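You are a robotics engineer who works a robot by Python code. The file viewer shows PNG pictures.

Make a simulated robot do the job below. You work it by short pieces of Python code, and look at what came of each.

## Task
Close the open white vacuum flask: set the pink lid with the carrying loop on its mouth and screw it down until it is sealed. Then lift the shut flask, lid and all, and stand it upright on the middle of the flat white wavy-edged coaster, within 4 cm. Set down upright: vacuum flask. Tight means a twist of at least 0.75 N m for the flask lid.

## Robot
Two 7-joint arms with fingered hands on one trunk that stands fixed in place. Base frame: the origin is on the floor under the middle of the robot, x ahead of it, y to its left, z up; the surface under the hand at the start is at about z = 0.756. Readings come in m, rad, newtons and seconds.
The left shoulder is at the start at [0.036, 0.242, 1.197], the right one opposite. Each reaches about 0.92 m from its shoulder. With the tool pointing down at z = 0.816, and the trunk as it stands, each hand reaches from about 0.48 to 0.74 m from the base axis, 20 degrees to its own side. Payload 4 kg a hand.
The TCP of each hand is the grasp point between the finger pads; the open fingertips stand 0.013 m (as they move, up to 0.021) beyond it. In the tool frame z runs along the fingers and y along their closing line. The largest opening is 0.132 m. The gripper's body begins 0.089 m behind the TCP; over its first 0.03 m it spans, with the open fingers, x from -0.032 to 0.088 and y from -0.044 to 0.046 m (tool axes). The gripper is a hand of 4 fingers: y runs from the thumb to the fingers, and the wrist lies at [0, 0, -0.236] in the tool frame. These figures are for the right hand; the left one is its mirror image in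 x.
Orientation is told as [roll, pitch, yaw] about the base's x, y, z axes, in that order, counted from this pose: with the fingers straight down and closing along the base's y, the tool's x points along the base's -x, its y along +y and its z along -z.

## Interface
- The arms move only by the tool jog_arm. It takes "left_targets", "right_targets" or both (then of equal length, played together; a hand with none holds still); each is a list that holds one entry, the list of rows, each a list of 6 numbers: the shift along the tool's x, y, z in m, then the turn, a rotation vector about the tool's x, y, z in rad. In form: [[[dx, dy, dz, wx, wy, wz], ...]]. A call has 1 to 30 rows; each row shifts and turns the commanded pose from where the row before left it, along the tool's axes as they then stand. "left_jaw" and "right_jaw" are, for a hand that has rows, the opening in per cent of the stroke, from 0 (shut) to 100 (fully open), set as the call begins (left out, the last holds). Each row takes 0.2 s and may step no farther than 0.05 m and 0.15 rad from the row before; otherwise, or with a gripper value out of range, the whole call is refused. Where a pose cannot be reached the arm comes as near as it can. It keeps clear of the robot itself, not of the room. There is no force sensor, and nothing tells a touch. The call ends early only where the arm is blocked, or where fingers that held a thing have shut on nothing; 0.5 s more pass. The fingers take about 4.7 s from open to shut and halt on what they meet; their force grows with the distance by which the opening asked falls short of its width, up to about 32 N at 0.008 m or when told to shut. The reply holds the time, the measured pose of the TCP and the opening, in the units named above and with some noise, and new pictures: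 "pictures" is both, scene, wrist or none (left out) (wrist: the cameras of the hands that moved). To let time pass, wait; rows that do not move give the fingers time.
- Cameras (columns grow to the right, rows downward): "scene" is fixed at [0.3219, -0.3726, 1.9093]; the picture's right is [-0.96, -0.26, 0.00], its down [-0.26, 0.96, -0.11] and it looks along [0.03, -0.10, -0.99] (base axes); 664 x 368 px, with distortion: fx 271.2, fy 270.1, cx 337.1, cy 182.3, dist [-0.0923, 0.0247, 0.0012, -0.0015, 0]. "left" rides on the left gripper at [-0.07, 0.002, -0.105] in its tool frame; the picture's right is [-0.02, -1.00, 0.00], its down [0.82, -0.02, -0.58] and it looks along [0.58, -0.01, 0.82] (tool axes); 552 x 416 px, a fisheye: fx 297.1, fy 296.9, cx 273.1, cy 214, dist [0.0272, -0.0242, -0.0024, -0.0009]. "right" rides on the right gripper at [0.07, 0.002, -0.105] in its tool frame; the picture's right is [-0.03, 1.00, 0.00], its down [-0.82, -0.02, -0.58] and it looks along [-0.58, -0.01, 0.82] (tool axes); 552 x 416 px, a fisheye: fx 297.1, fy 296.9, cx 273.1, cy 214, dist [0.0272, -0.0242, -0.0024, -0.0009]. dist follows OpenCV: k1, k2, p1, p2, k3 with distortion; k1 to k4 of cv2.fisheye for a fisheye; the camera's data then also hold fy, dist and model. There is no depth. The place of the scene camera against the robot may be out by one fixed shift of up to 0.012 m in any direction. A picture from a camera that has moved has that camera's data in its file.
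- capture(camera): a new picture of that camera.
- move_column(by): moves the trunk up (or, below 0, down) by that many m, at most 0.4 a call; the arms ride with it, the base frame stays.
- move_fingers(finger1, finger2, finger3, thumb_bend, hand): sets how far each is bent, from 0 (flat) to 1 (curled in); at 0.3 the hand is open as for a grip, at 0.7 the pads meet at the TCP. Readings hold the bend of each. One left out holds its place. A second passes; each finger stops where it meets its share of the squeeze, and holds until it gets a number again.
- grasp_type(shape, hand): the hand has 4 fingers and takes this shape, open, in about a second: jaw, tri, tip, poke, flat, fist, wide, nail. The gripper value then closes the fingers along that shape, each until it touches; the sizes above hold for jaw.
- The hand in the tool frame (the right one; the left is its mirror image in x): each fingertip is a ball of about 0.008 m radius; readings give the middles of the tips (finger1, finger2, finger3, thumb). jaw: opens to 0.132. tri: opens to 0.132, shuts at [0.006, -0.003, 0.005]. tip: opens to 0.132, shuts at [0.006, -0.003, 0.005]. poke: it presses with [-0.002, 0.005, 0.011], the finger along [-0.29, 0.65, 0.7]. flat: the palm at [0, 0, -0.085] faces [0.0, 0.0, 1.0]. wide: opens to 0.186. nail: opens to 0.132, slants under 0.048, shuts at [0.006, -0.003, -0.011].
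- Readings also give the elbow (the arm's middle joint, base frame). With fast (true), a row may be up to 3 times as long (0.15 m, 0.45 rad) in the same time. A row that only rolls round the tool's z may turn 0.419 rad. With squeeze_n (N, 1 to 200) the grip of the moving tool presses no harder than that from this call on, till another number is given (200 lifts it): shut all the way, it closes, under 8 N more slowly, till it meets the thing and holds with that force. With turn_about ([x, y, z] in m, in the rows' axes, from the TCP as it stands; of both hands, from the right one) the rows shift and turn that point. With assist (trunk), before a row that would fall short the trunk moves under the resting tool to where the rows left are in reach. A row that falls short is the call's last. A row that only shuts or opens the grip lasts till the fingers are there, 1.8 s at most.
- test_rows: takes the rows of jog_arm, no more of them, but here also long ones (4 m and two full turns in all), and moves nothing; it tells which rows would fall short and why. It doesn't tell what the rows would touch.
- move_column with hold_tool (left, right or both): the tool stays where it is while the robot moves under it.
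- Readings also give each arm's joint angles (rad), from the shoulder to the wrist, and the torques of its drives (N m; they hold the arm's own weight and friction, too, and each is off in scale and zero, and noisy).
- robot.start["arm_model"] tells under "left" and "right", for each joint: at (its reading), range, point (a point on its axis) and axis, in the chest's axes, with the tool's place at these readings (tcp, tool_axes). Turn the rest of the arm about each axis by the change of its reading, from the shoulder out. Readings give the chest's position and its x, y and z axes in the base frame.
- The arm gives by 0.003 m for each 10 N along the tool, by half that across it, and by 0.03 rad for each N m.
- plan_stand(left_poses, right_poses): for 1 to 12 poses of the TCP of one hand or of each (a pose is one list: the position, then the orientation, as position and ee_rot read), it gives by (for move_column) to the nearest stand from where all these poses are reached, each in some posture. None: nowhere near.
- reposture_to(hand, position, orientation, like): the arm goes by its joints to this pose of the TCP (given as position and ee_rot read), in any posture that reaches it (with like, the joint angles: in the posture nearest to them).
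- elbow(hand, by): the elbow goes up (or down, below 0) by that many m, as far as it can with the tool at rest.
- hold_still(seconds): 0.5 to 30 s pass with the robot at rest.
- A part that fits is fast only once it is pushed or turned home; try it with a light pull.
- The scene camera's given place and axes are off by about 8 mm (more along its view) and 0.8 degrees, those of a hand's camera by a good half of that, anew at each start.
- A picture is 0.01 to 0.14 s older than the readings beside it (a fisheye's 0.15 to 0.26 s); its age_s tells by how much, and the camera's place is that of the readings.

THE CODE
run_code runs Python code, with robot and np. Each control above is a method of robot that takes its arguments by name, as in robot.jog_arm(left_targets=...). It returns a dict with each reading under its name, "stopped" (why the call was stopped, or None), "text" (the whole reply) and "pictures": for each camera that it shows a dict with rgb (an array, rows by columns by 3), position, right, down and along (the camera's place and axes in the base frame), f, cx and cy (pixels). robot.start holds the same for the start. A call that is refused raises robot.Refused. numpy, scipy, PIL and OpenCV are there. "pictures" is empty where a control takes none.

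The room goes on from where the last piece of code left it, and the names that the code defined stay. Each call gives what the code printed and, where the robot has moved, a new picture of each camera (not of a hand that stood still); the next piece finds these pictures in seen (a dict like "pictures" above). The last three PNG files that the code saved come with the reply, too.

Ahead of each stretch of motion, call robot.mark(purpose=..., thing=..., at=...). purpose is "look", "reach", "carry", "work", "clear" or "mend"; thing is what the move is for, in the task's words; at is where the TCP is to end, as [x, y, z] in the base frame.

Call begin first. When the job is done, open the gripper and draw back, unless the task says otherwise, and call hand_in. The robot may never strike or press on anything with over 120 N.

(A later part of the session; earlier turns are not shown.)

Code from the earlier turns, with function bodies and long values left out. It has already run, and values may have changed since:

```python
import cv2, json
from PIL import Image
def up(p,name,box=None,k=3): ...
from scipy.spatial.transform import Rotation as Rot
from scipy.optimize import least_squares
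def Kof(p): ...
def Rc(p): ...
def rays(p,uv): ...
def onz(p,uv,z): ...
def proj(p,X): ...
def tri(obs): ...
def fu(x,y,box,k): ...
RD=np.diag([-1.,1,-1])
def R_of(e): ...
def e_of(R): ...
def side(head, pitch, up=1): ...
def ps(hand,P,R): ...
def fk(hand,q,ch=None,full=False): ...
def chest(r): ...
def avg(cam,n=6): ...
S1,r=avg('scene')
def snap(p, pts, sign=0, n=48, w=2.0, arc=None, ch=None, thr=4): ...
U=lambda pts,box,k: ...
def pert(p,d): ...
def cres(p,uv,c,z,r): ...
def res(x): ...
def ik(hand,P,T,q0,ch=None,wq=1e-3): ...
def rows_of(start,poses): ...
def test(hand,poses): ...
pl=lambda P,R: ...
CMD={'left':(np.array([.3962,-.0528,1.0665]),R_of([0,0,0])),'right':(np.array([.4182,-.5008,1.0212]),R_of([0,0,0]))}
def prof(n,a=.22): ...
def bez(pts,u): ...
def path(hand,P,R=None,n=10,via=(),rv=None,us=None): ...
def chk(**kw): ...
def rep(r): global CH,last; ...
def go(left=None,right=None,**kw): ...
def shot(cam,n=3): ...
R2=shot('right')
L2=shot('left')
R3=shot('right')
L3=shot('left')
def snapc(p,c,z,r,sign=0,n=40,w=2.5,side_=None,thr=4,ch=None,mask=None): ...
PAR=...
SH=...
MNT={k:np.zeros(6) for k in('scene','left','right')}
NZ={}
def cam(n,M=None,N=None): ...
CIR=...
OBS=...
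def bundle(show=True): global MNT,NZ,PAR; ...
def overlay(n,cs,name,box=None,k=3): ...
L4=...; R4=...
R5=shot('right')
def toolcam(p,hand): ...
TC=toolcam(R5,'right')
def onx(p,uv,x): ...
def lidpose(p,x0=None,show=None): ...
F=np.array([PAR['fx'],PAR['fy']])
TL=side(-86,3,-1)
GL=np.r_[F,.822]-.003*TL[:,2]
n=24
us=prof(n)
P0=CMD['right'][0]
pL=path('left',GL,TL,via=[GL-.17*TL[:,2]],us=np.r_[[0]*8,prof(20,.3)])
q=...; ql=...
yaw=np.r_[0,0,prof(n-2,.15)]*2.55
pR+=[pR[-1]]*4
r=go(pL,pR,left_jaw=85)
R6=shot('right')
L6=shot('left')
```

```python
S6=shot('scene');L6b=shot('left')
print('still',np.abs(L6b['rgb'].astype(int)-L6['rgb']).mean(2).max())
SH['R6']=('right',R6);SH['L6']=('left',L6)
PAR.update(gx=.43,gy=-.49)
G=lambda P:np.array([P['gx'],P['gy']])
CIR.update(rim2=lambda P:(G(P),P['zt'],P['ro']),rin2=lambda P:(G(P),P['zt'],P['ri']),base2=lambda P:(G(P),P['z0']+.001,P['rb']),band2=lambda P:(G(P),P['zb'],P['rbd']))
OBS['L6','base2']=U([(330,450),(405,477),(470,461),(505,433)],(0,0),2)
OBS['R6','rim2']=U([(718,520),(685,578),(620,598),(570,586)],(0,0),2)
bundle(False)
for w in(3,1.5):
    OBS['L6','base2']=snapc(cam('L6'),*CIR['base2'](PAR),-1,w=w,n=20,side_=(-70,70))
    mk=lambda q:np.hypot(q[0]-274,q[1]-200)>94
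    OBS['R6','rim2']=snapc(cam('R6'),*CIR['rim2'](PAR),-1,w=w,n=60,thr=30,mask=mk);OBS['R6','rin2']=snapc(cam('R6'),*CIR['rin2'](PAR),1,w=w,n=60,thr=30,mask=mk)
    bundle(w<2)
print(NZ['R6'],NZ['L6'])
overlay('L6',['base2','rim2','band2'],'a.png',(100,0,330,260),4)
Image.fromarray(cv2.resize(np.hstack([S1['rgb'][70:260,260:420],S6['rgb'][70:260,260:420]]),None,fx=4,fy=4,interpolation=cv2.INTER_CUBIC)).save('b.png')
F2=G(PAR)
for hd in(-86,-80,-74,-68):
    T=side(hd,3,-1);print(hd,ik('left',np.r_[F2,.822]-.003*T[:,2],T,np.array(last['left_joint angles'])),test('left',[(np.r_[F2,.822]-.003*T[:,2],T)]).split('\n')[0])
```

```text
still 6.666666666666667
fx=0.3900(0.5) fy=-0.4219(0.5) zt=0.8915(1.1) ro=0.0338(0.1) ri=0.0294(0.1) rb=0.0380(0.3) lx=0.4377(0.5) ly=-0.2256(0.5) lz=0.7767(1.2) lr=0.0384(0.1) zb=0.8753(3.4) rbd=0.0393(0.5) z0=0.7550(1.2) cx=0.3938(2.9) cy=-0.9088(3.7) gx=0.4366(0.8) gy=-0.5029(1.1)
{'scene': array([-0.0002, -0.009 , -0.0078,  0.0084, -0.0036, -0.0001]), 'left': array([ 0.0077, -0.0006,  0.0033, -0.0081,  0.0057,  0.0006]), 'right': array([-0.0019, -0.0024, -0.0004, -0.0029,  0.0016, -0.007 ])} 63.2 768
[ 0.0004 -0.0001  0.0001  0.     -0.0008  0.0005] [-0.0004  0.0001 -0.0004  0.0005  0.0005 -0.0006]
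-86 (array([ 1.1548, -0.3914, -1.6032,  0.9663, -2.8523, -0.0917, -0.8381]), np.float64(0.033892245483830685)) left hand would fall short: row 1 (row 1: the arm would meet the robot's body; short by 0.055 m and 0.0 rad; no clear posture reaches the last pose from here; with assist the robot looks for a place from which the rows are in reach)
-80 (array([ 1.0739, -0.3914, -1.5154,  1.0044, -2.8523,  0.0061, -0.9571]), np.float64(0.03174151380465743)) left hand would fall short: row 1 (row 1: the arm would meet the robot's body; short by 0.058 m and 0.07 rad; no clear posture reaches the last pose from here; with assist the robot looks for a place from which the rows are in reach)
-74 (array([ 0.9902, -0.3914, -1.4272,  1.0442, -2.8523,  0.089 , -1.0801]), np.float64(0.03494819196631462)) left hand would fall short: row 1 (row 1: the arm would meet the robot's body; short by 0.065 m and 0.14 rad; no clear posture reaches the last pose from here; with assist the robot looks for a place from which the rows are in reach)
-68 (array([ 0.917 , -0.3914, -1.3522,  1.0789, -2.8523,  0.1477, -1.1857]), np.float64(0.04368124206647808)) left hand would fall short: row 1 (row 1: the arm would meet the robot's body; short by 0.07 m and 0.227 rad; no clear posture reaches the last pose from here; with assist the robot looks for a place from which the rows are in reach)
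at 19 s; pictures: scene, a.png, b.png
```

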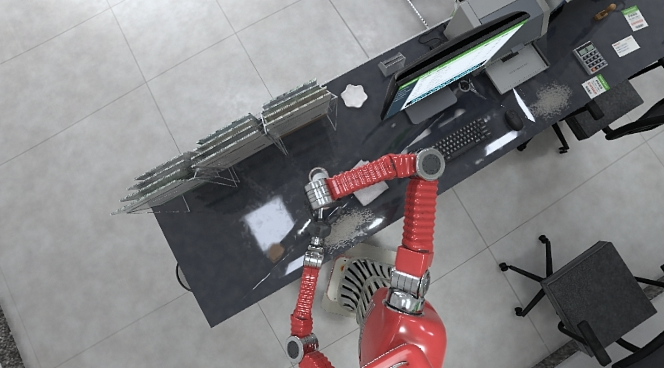

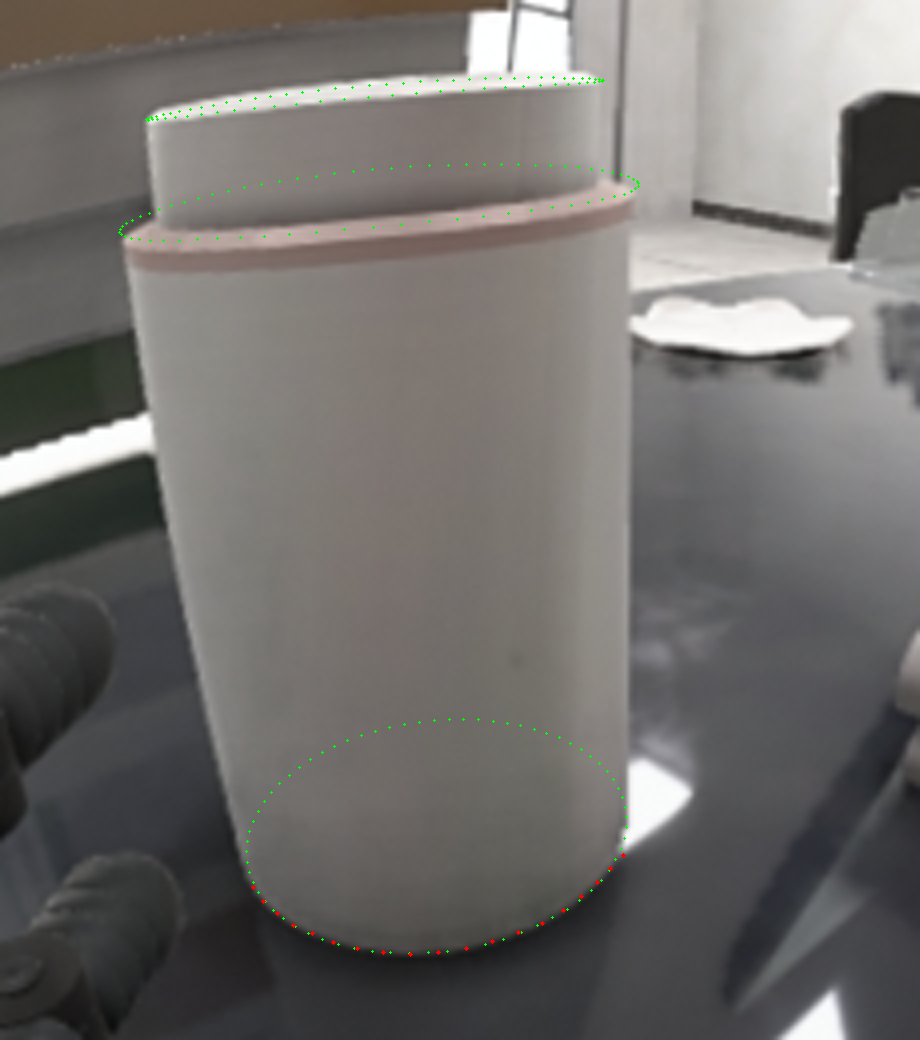

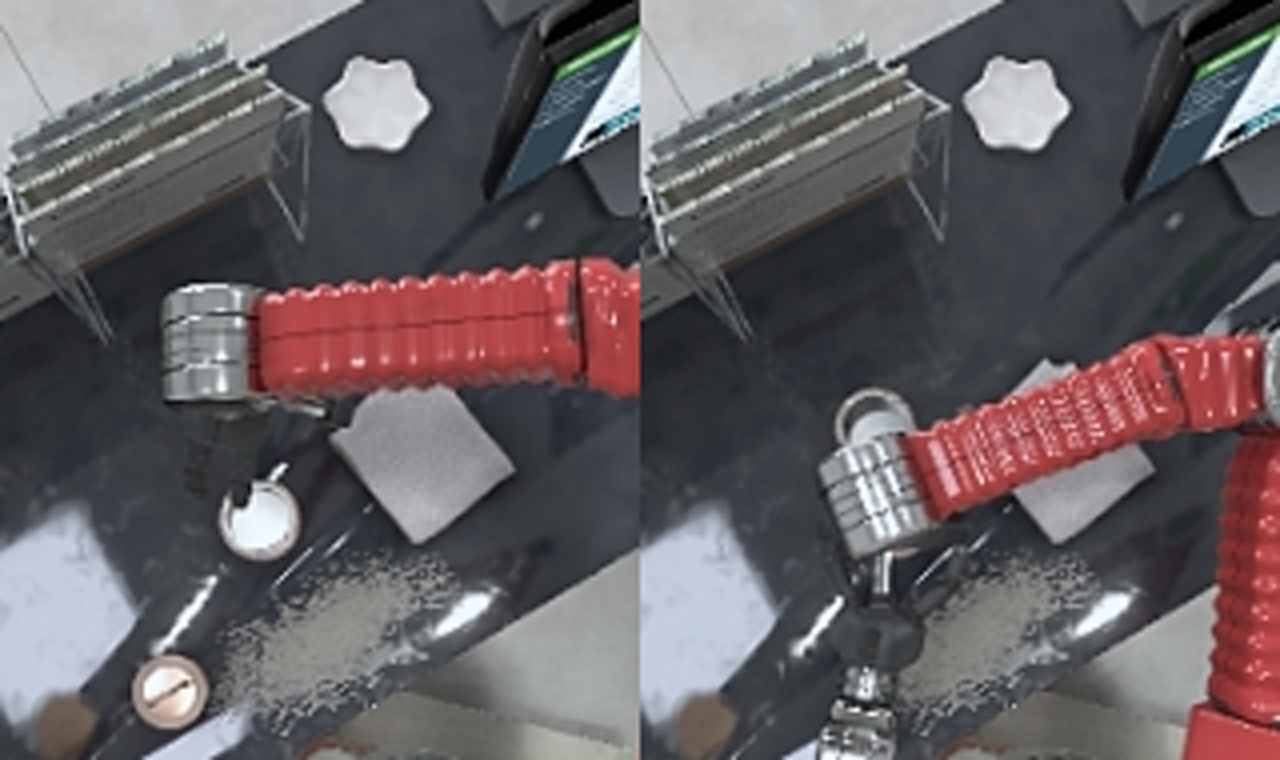

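```python
for hd in(-86,-78):print(hd,ps('left',np.r_[F2,.822]-.005*side(hd,3,-1)[:,2],side(hd,3,-1)))
LT=np.array([-.0003,-.0015,-.0035])
Rn=Rot.from_rotvec([0,0,-.12]).as_matrix()@CMD['right'][1]
tgt=np.r_[F2-(Rn@LT)[:2],.915]
pR=path('right',tgt,Rn,n=8,via=[[*(.15*F+.85*F2),.945],[*tgt[:2],.94]])
chk(right=pR);print([p.round(3) for p,_ in pR]);print(ik('right',*pR[-1],np.array(last['right_joint angles'])))
```

```text
-86 by: None
-78 by: None
right_targets 8 0.0266 0.0191
every row is in reach
right fingertips at the last pose, as now bent (base frame): [[0.474, -0.48, 0.911], [0.478, -0.515, 0.911], [0.401, -0.524, 0.911], [0.397, -0.487, 0.911]]
[array([ 0.395, -0.431,  0.941]), array([ 0.409, -0.454,  0.942]), array([ 0.421, -0.474,  0.941]), array([ 0.429, -0.488,  0.939]), array([ 0.434, -0.497,  0.934]), array([ 0.437, -0.501,  0.927]), array([ 0.438, -0.502,  0.918]), array([ 0.438, -0.502,  0.915])]
(array([-0.4972,  1.7297,  0.7658,  1.8229, -1.4204,  1.6457, -2.898 ]), np.float64(2.566080619823953e-06))
at 19 s; pictures: scene
```

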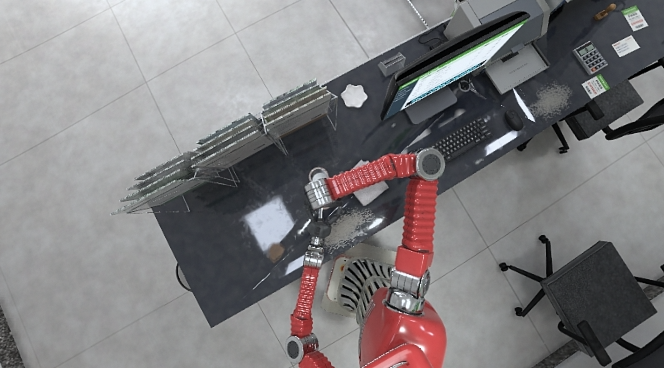

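```python
Rn=Rot.from_rotvec([0,0,-.18]).as_matrix()@CMD['right'][1]
tgt=np.r_[F2-(Rn@LT)[:2],.914]
pR=path('right',tgt,Rn,n=9,via=[[*(.15*F+.85*F2),.945],[*tgt[:2],.94]])
robot.mark(purpose='carry',thing='pink lid with the carrying loop',at=[float(tgt[0]),float(tgt[1]),0.894])
r=go(right=pR)
R7=shot('right');L7=shot('left');print(lidpose(R7))
up(L7,'a.png',(90,0,300,100),6);up(R7,'b.png',(150,50,400,300),4)
```

```text
t 21.5 stopped None chest [0.0398, -0.0008, 1.0765] [0.9885, 0.0001, -0.1511]
left [ 0.389  -0.4194  0.824 ] [-0.023 -1.518 -1.48 ] w 0.1125 err [-0.0009 -0.0003  0.0018] [ 0.0003  0.0012 -0.002 ]
   q [ 1.059 -0.206 -1.559  1.292 -2.339  0.016 -1.468] tau [15.8  -9.38  7.86  3.5   0.25 -1.14 -0.6 ] elb [0.3249, 0.1417, 0.8671]
right [ 0.4375 -0.503   0.915 ] [-0.002 -0.001 -1.51 ] w 0.0602 err [-0.0005 -0.0005  0.001 ] [-0.0011  0.0019  0.0032]
   q [-0.529  1.723  0.808  1.824 -1.424  1.662 -2.84 ] tau [ 9.41 12.65  7.78 -1.45  0.01 -0.05  0.02] elb [0.1223, -0.5878, 1.12]
(array([-0.0006, -0.0016, -0.003 , -0.001 , -0.0335]), np.float64(5.59), 54, 9)
at 21 s; pictures: scene, right, a.png, b.png
```

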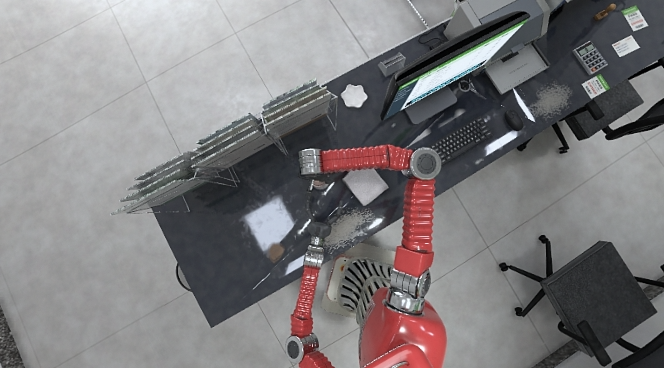

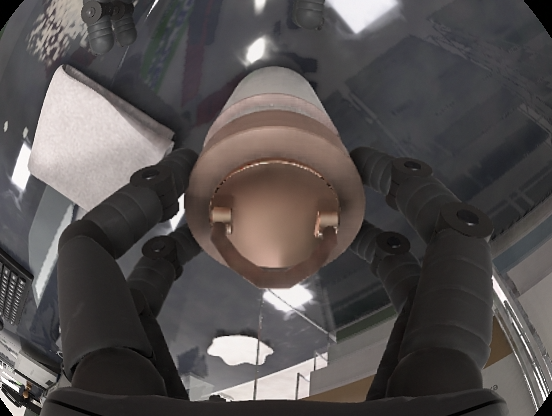

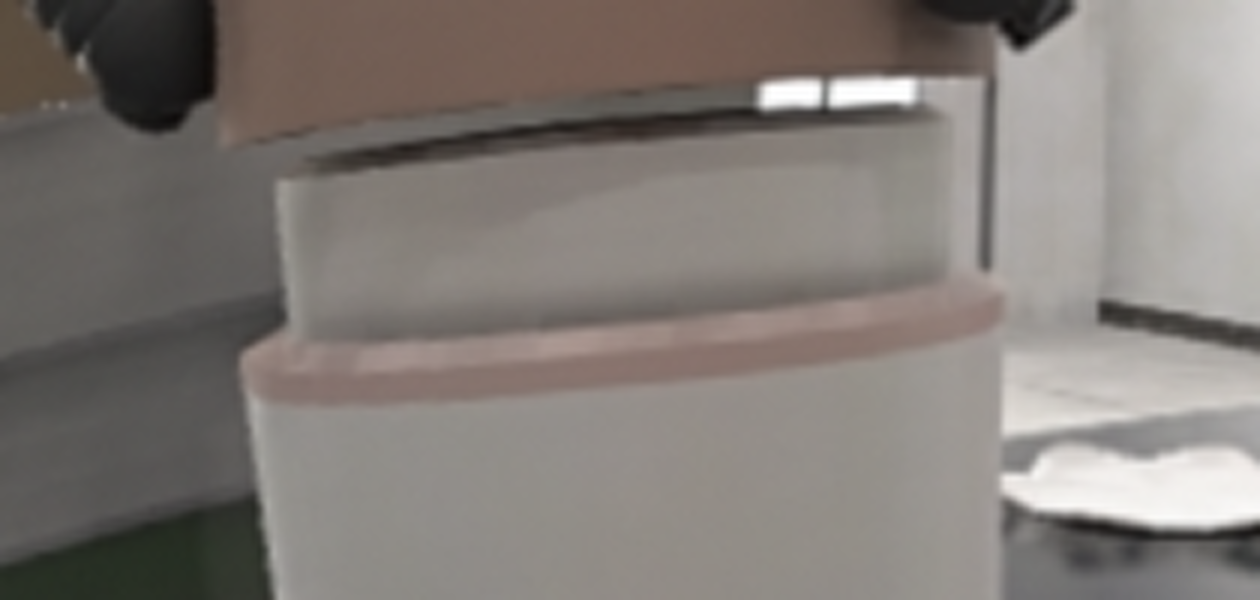

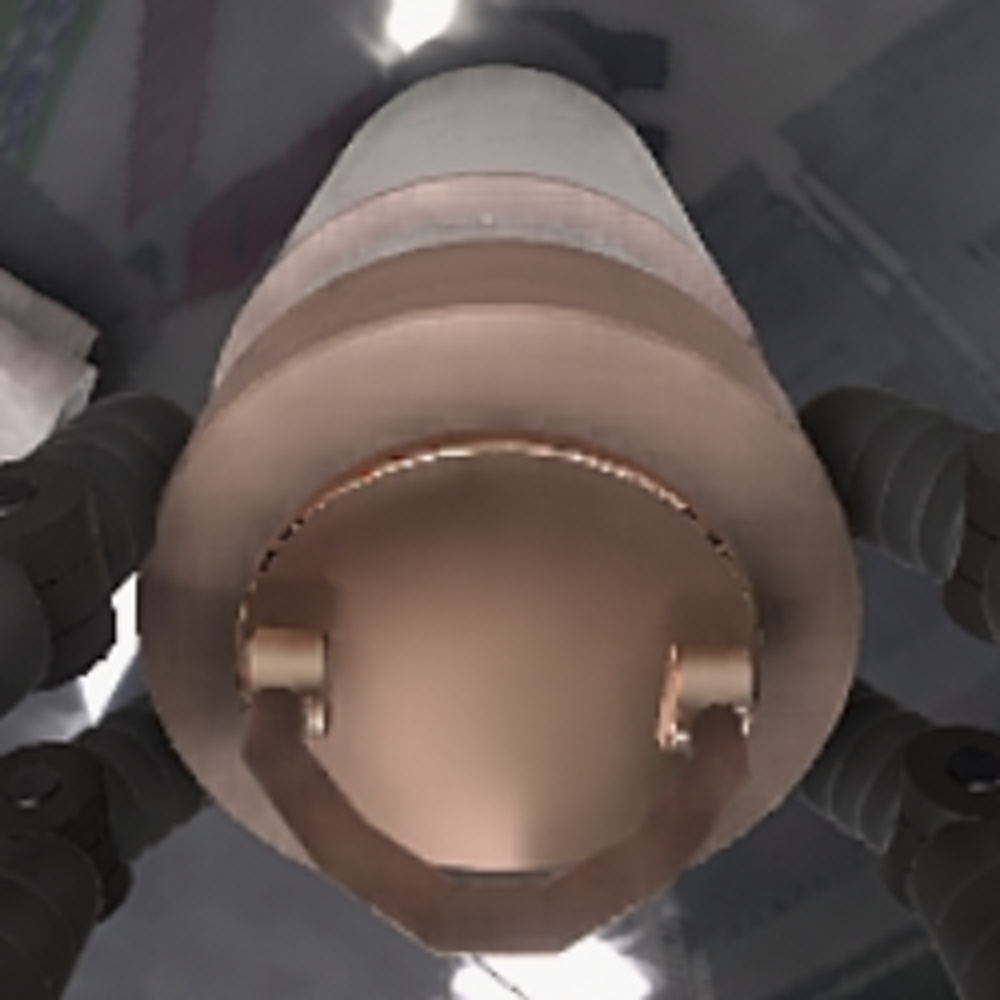

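```python
SH['R7']=('right',R7);SH['L7']=('left',L7)
OBS['L6','band2']=U([(124,240),(200,252),(400,242),(560,214),(634,190)],(100,0),4)
OBS['L7','band2']=U([(242,357),(350,374),(600,357),(850,318),(1005,285)],(90,0),6)
bundle(False)
for w in(3,1.5):
    OBS['R7','base2']=snapc(cam('R7'),*CIR['base2'](PAR),-1,w=w,n=20,side_=(-55,55))
    OBS['L7','base2']=snapc(cam('L7'),*CIR['base2'](PAR),-1,w=w,n=20,side_=(-70,70))
    OBS['R7','band2']=snapc(cam('R7'),*CIR['band2'](PAR),-1,w=w,n=30,side_=(-60,60),ch=[1,-.9,0],thr=3)
    bundle(w<2)
print(NZ['R7'])
c7=cam('R7');M=Rc(c7)@Rc(TC).T
for lt in(LT,lidpose(R6)[0][:3]):print('lid top centre in base',c7['position']+M@(lt-TC['position']),'flask',G(PAR))
overlay('R7',['base2','band2',(G(PAR),.9175,PAR['lr'])],'a.png',(150,50,400,300),4)
```

```text
fx=0.3898(0.5) fy=-0.4216(0.5) zt=0.8916(1.0) ro=0.0337(0.1) ri=0.0293(0.1) rb=0.0380(0.2) lx=0.4371(0.5) ly=-0.2256(0.5) lz=0.7768(1.1) lr=0.0384(0.1) zb=0.8734(1.1) rbd=0.0388(0.2) z0=0.7553(1.1) cx=0.3941(2.9) cy=-0.9079(3.7) gx=0.4360(0.6) gy=-0.5021(0.7)
{'scene': array([-0.0003, -0.0092, -0.0064,  0.008 , -0.0035, -0.0013]), 'left': array([ 0.0085, -0.0002,  0.0036, -0.008 ,  0.0048, -0.0001]), 'right': array([-0.0012, -0.0023,  0.0001, -0.0033,  0.0014, -0.0079])} 73.7 845
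[ 0.0008 -0.0005  0.0001 -0.0014 -0.001   0.0004]
lid top centre in base [ 0.4368 -0.5035  0.9185] flask [ 0.436  -0.5021]
lid top centre in base [ 0.4365 -0.5032  0.9189] flask [ 0.436  -0.5021]
at 21 s; pictures: a.png
```

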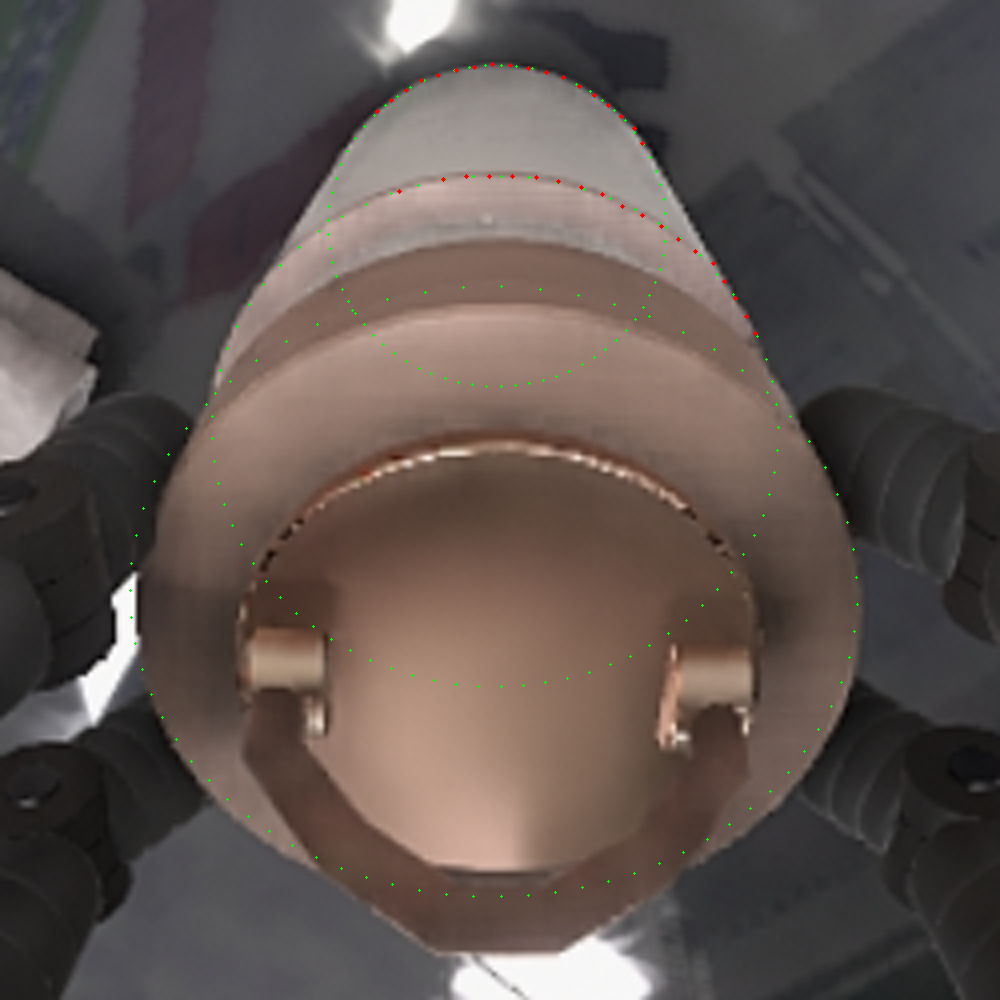

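```python
P0=CMD['right'][0];Rr=CMD['right'][1];c=P0+[-.0004,.0016,0]
pR=[(P0+[-.0003,.0012,-.001],Rr)]+[(c+[0,0,-d],Rr) for d in(.002,.004,.0065,.009,.0115,.0135,.015)]
r=go(right=pR)
def look(tag=''):
    a=shot('right');b=shot('left');print(lidpose(a));up(b,'a.png',BOXL,KL);up(a,'b.png',(150,50,400,300),3);return a,b
BOXL,KL=(90,0,300,100),6
R8,L8=look()
```

```text
t 23.6 stopped None chest [0.0398, -0.0008, 1.0765] [0.9885, 0.0001, -0.1511]
left [ 0.389  -0.4194  0.824 ] [-0.023 -1.519 -1.479] w 0.1125 err [-0.0009 -0.0003  0.0018] [-0.0007  0.0011 -0.001 ]
   q [ 1.059 -0.206 -1.559  1.292 -2.339  0.016 -1.468] tau [15.46 -9.64  7.73  3.29  0.28 -1.11 -0.59] elb [0.3249, 0.1417, 0.8671]
right [ 0.4362 -0.5021  0.8998] [-0.002 -0.001 -1.51 ] w 0.0602 err [-0.0014 -0.0012  0.0008] [-0.0011  0.0019  0.0032]
   q [-0.546  1.716  0.787  1.836 -1.442  1.627 -2.836] tau [10.46 12.02  8.29 -0.94  0.04 -0.05  0.  ] elb [0.121, -0.5875, 1.1163]
(array([-0.0003, -0.0016, -0.0034, -0.0023, -0.0155]), np.float64(3.77), 51, 3)
at 24 s; pictures: scene, right, a.png, b.png
```

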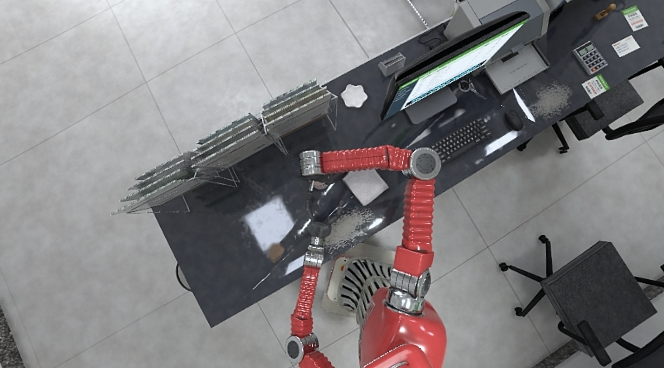

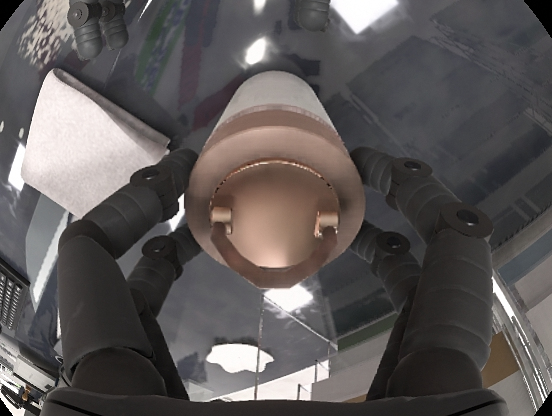

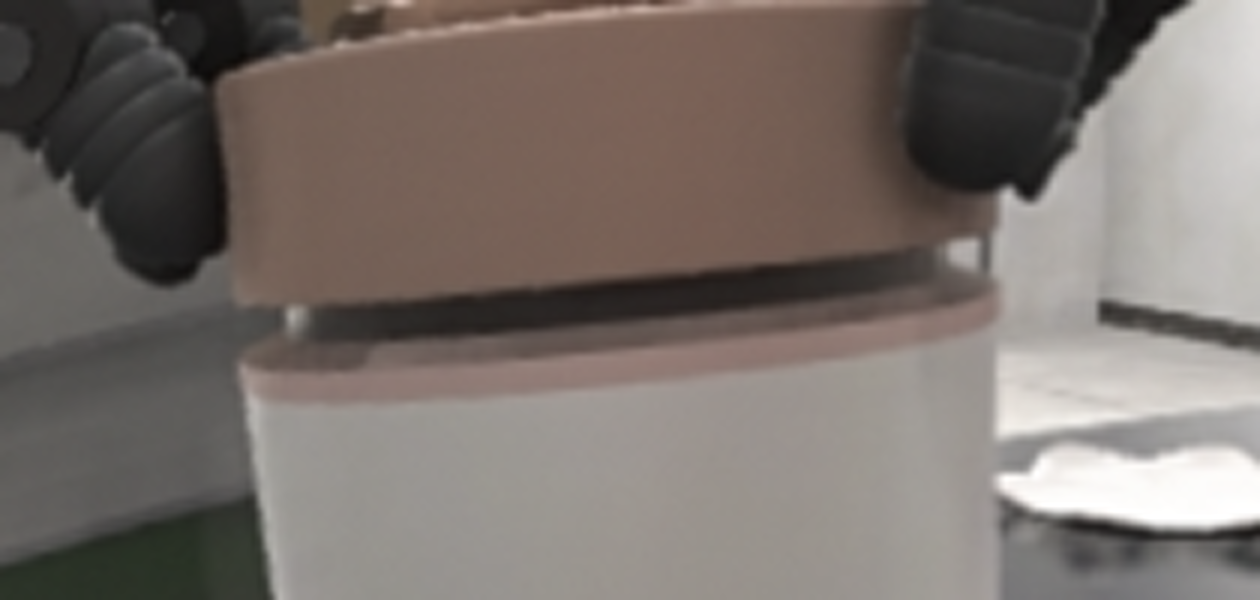

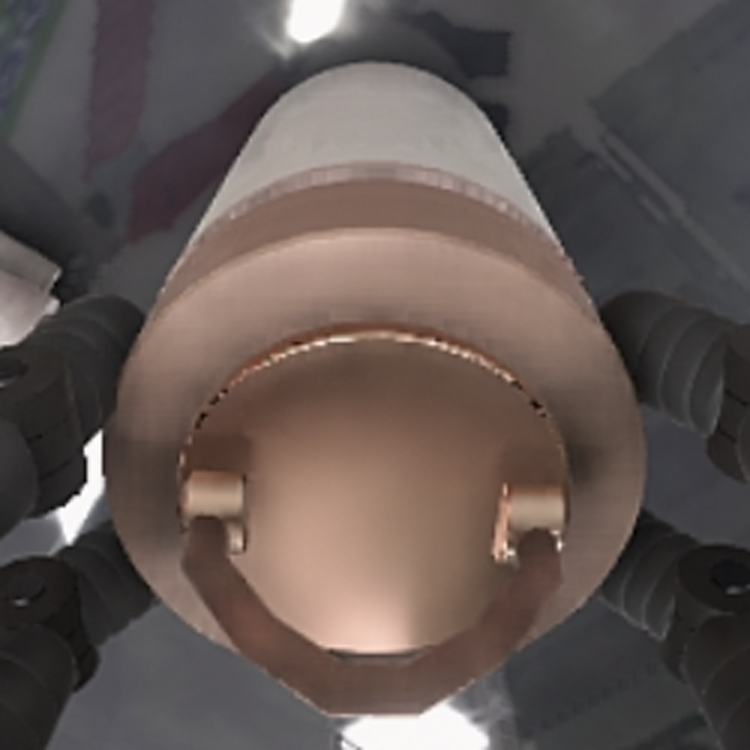

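```python
P0=CMD['right'][0]
r=go(right=[(P0+[0,0,-d],Rr) for d in(.0012,.0024,.0035)])
R9,L9=look()
```

```text
t 24.7 stopped None chest [0.039, -0.0001, 1.0757] [0.9886, 0.0, -0.1505]
left [ 0.3886 -0.4192  0.8242] [-0.014 -1.52  -1.489] w 0.1125 err [-0.0013 -0.0001  0.002 ] [-0.0016  0.0006 -0.002 ]
   q [ 1.059 -0.206 -1.559  1.292 -2.339  0.014 -1.468] tau [15.43 -9.26  7.98  3.23  0.29 -1.15 -0.67] elb [0.3249, 0.1417, 0.8671]
right [ 0.4361 -0.5019  0.8995] [-0.001 -0.002 -1.51 ] w 0.0606 err [-0.0015 -0.001   0.004 ] [-0.0021  0.0009  0.0032]
   q [-0.546  1.716  0.785  1.836 -1.442  1.623 -2.834] tau [ 7.84 10.06  6.05 -0.19  0.12 -0.33  0.01] elb [0.121, -0.5875, 1.1163]
(array([-0.0003, -0.0016, -0.0038, -0.0007, -0.0098]), np.float64(3.27), 51, 0)
at 25 s; pictures: scene, a.png, b.png
```

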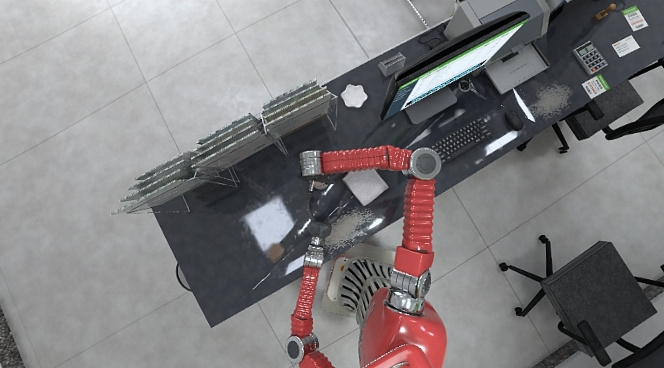

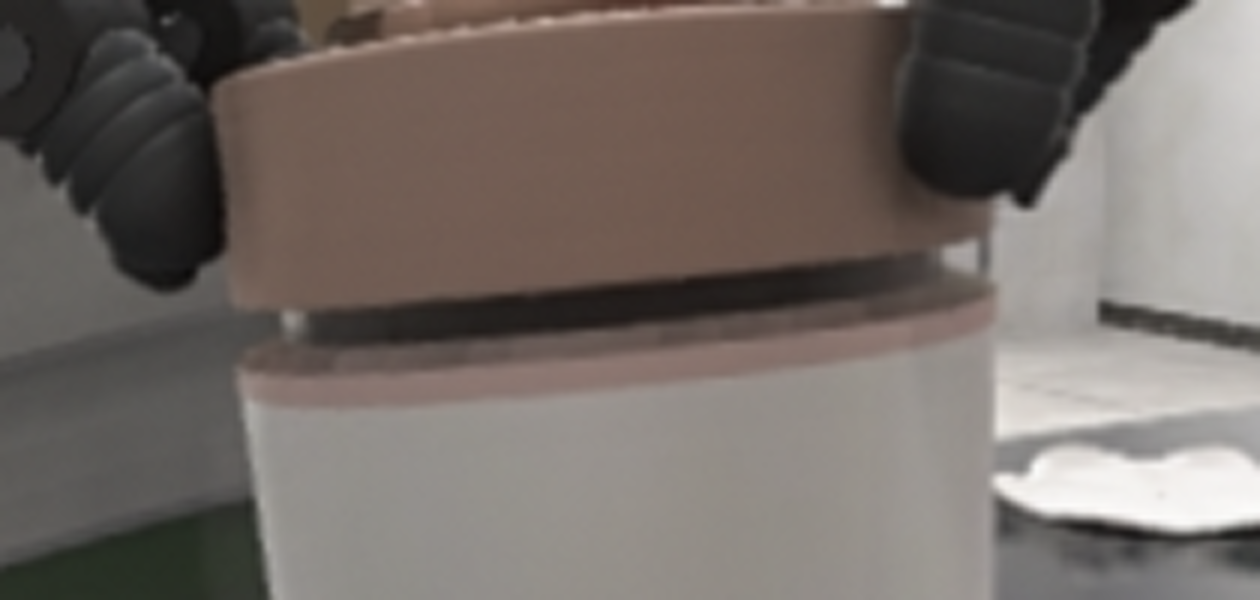

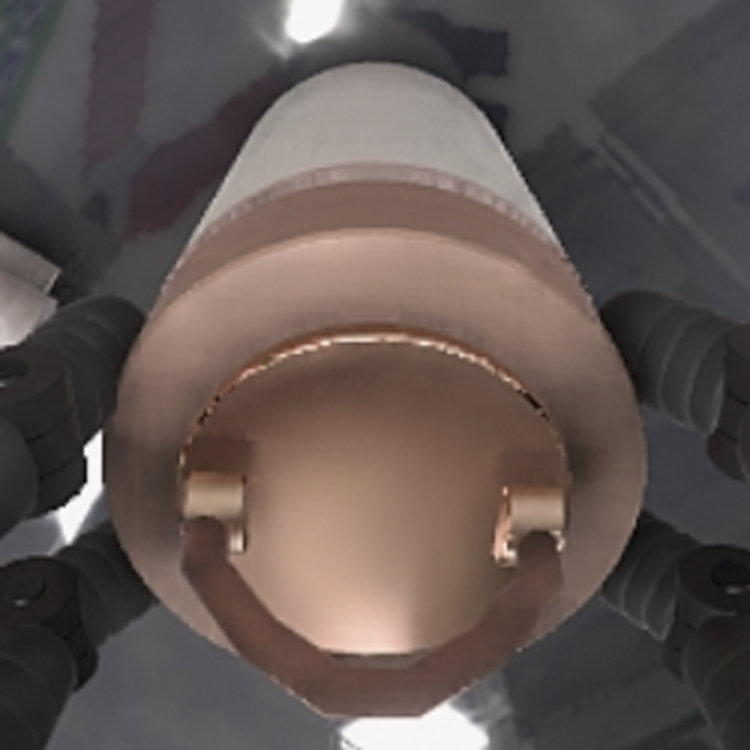

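```python
LT=np.array([-.0002,-.0012,-.0036])
def screw(ang,dz,n,a=.08,shift=None):
    P0,R0_=CMD['right'];c=P0+R0_@LT;out=[]
    for i,u in enumerate(prof(n,a)):
        R=R0_@Rot.from_rotvec([0,0,ang*u]).as_matrix();out.append((c+[0,0,dz*u]+(0 if shift is None else shift[i])-R@LT,R))
    return out
robot.mark(purpose='work',thing='pink lid with the carrying loop',at=[float(v) for v in CMD['right'][0]])
r=go(right=screw(3.0,-.001,23))
R10,L10=look()
```

```text
t 29.8 stopped None chest [0.0394, -0.0002, 1.0753] [0.9885, 0.0, -0.1512]
left [ 0.3889 -0.4193  0.8242] [-0.019 -1.52  -1.484] w 0.1125 err [-0.001  -0.0002  0.002 ] [-0.0016  0.0009 -0.002 ]
   q [ 1.059 -0.206 -1.557  1.293 -2.339  0.016 -1.468] tau [15.58 -9.26  7.9   3.38  0.26 -1.14 -0.65] elb [0.3283, 0.1422, 0.8664]
right [ 0.4348 -0.5009  0.8986] [-0.001  0.004  1.775] w 0.0606 err [-0.0005  0.0007  0.0041] [-0.0037 -0.0018  0.005 ]
   q [-0.529  1.703  0.773  1.85  -1.45   1.627  0.169] tau [ 8.43 11.68  6.66 -1.31 -0.16 -0.08  0.07] elb [0.1189, -0.5887, 1.1162]
(array([-0.0003, -0.0012, -0.0041,  0.0065,  0.0033]), np.float64(2.69), 49, 6)
at 30 s; pictures: scene, right, a.png, b.png
```

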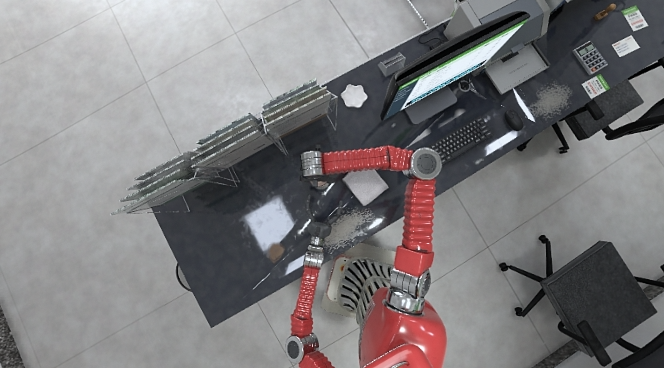

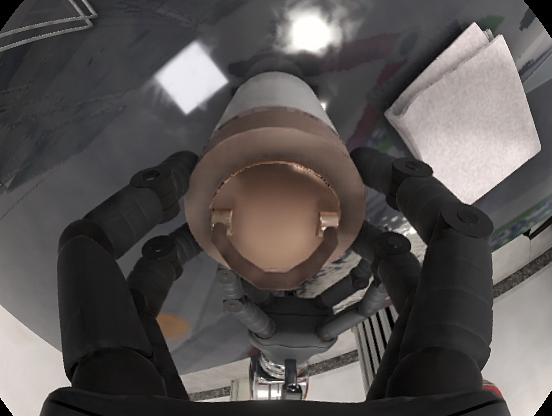

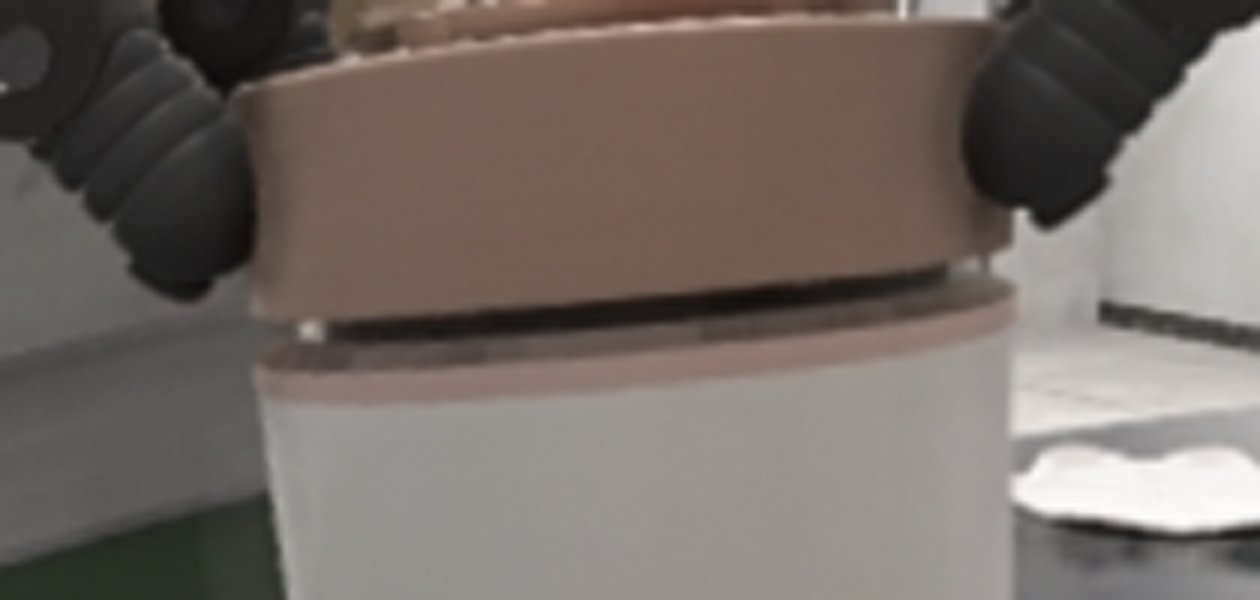

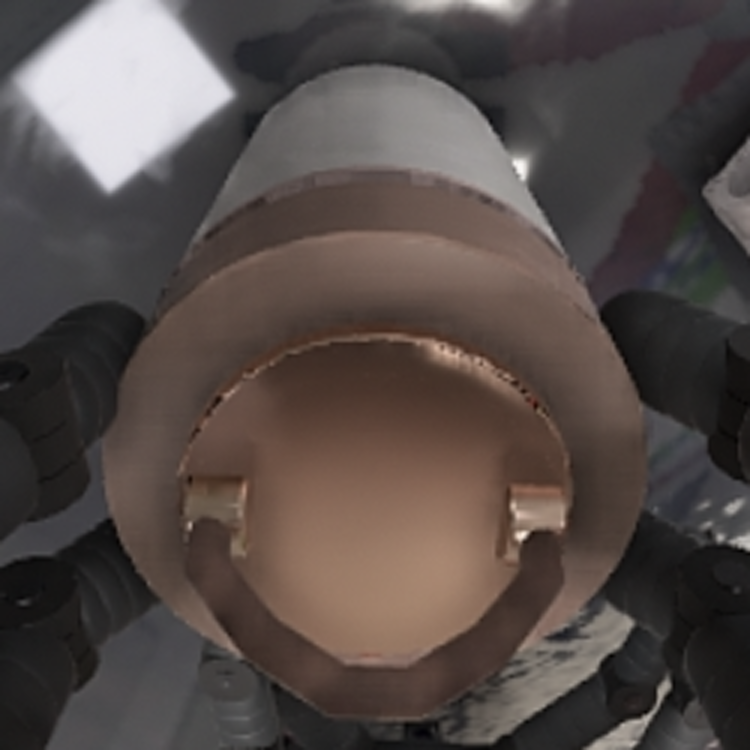

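```python
P0,Rr=CMD['right'];cen=np.array(last['right_position'])+R_of(last['right_ee_rot'])@LT
goal=np.array([.389,-.4193])+.004*TL[:2,2];d=np.r_[goal-cen[:2],0];print(cen,goal,d)
pR=[(P0+[0,0,.003],Rr),(P0+[0,0,.006],Rr)]+[(P0+[0,0,.0075]+bez([[0,0,0],[d[0]*.8,d[1]*.35,0],d],u),Rr) for u in prof(11,.3)]+[(P0+d+[0,0,z],Rr) for z in(.005,.003,.0015)]
robot.mark(purpose='mend',thing='vacuum flask',at=[float(v) for v in pR[-1][0]])
r=go(right=pR)
R11=shot('right');L11=shot('left');print(lidpose(R11));up(L11,'a.png',None,2);up(R11,'b.png',None,2)
```

```text
[ 0.4359 -0.5004  0.9022] [ 0.3893 -0.4233] [-0.0466  0.0772  0.    ]
t 33.5 stopped None chest [0.0404, -0.0004, 1.0765] [0.9885, 0.0, -0.1513]
left [ 0.389  -0.4194  0.824 ] [-0.023 -1.52  -1.481] w 0.1125 err [-0.0009 -0.0003  0.0018] [-0.0017  0.0011 -0.003 ]
   q [ 1.059 -0.206 -1.557  1.293 -2.339  0.016 -1.468] tau [15.49 -9.47  7.71  3.23  0.26 -1.15 -0.64] elb [0.3283, 0.1422, 0.8664]
right [ 0.3889 -0.4231  0.8983] [ 0.002 -0.002  1.765] w 0.0606 err [0.0002 0.0014 0.0023] [ 0.0016  0.0024 -0.005 ]
   q [-0.466  1.665  0.763  2.142 -1.424  1.648  0.443] tau [ 9.05 11.6   8.   -0.78 -0.12  0.08  0.02] elb [0.1097, -0.5926, 1.1058]
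(array([-0.0003, -0.0012, -0.0039,  0.0045,  0.0067]), np.float64(3.57), 47, 11)
at 33 s; pictures: scene, right, a.png, b.png
```

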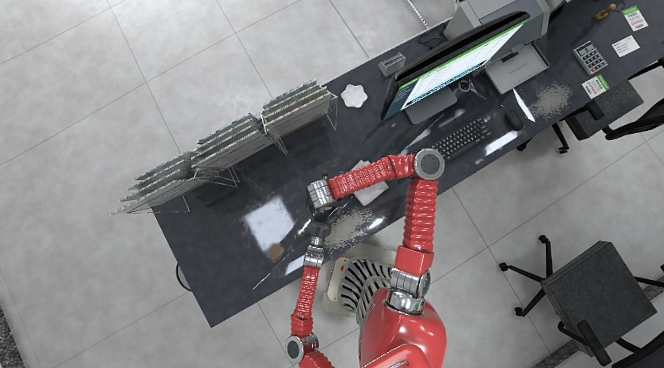

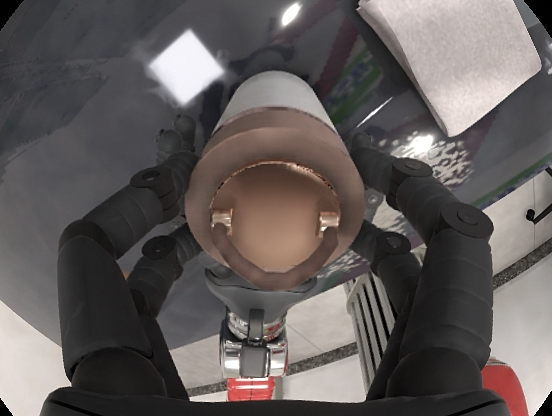

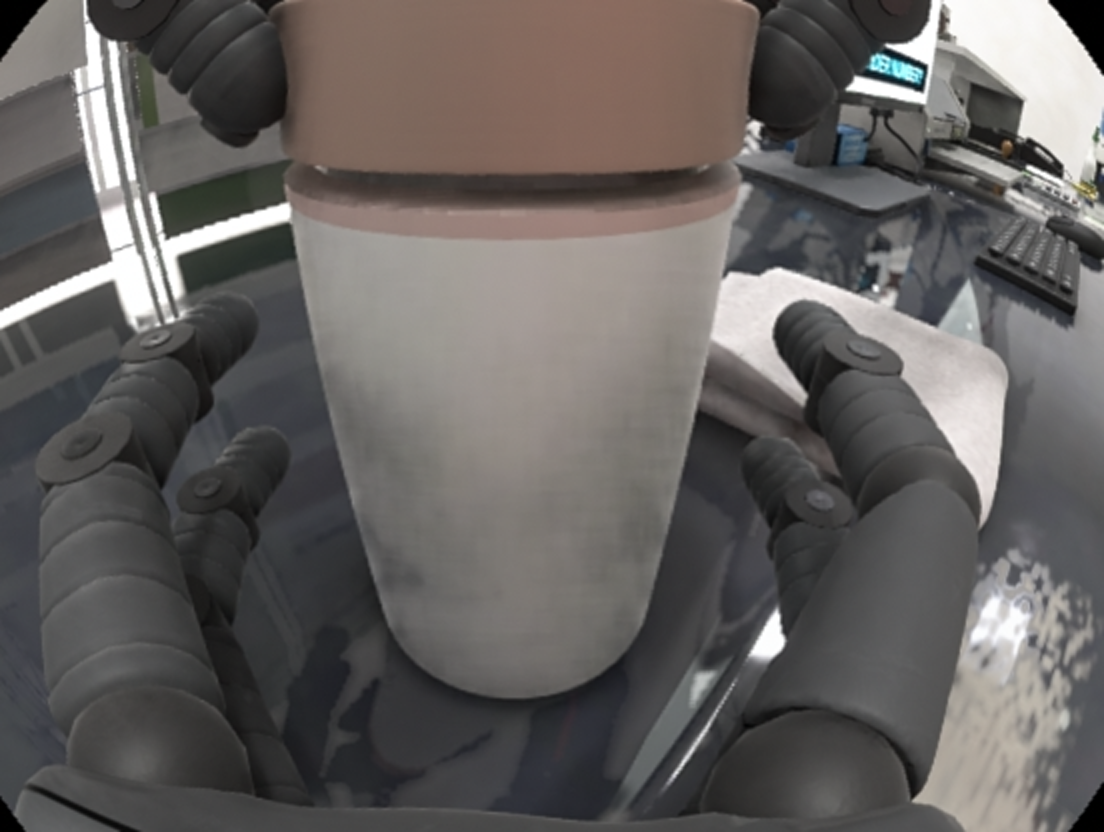

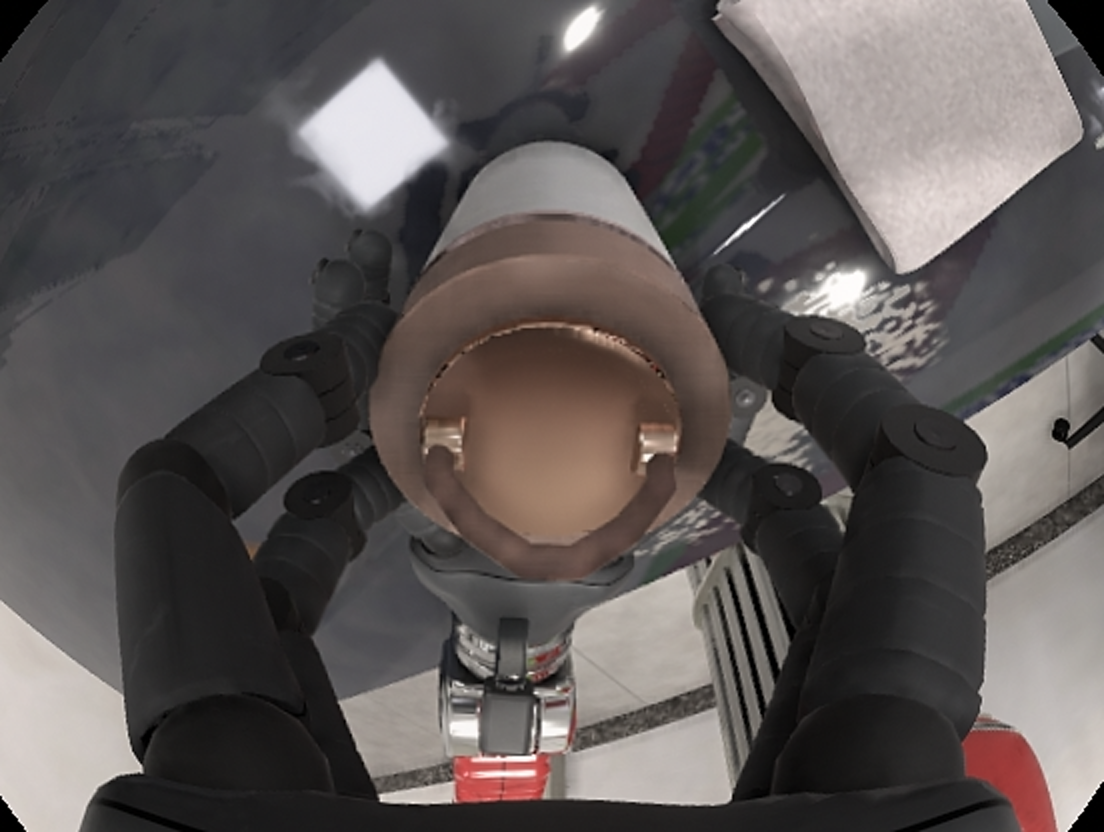

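```python
robot.mark(purpose='reach',thing='vacuum flask',at=[float(v) for v in CMD['left'][0]])
r=go(left=[CMD['left']],left_jaw=0);print(r['left_fingertips'])
BOXL,KL=(0,0,552,416),2
R12,L12=look()
```

```text
t 37.1 stopped None chest [0.0405, -0.0004, 1.0765] [0.9885, 0.0, -0.1514]
left [ 0.3892 -0.4193  0.8242] [-0.011 -1.518 -1.492] w 0.0675 err [-0.0007 -0.0002  0.002 ] [ 0.0004  0.0006 -0.002 ]
   q [ 1.063 -0.206 -1.56   1.293 -2.335  0.016 -1.466] tau [16.64 -8.41  8.64  3.73  0.4  -1.32 -0.57] elb [0.3288, 0.141, 0.869]
right [ 0.3888 -0.4233  0.8985] [ 0.001 -0.005  1.766] w 0.0606 err [0.0001 0.0012 0.0025] [ 0.0047  0.002  -0.004 ]
   q [-0.464  1.663  0.763  2.142 -1.424  1.649  0.44 ] tau [ 8.94 10.87  7.52 -1.23 -0.36  0.26  0.05] elb [0.1091, -0.5948, 1.1065]
[[-0.018, 0.0427, 0.0045], [0.0178, 0.0422, 0.0053], [0.0172, -0.0425, 0.0046], [-0.0184, -0.0427, 0.0044]]
(array([-0.0002, -0.0011, -0.004 ,  0.0142,  0.0021]), np.float64(3.55), 47, 11)
at 37 s; pictures: scene, left, a.png, b.png
```

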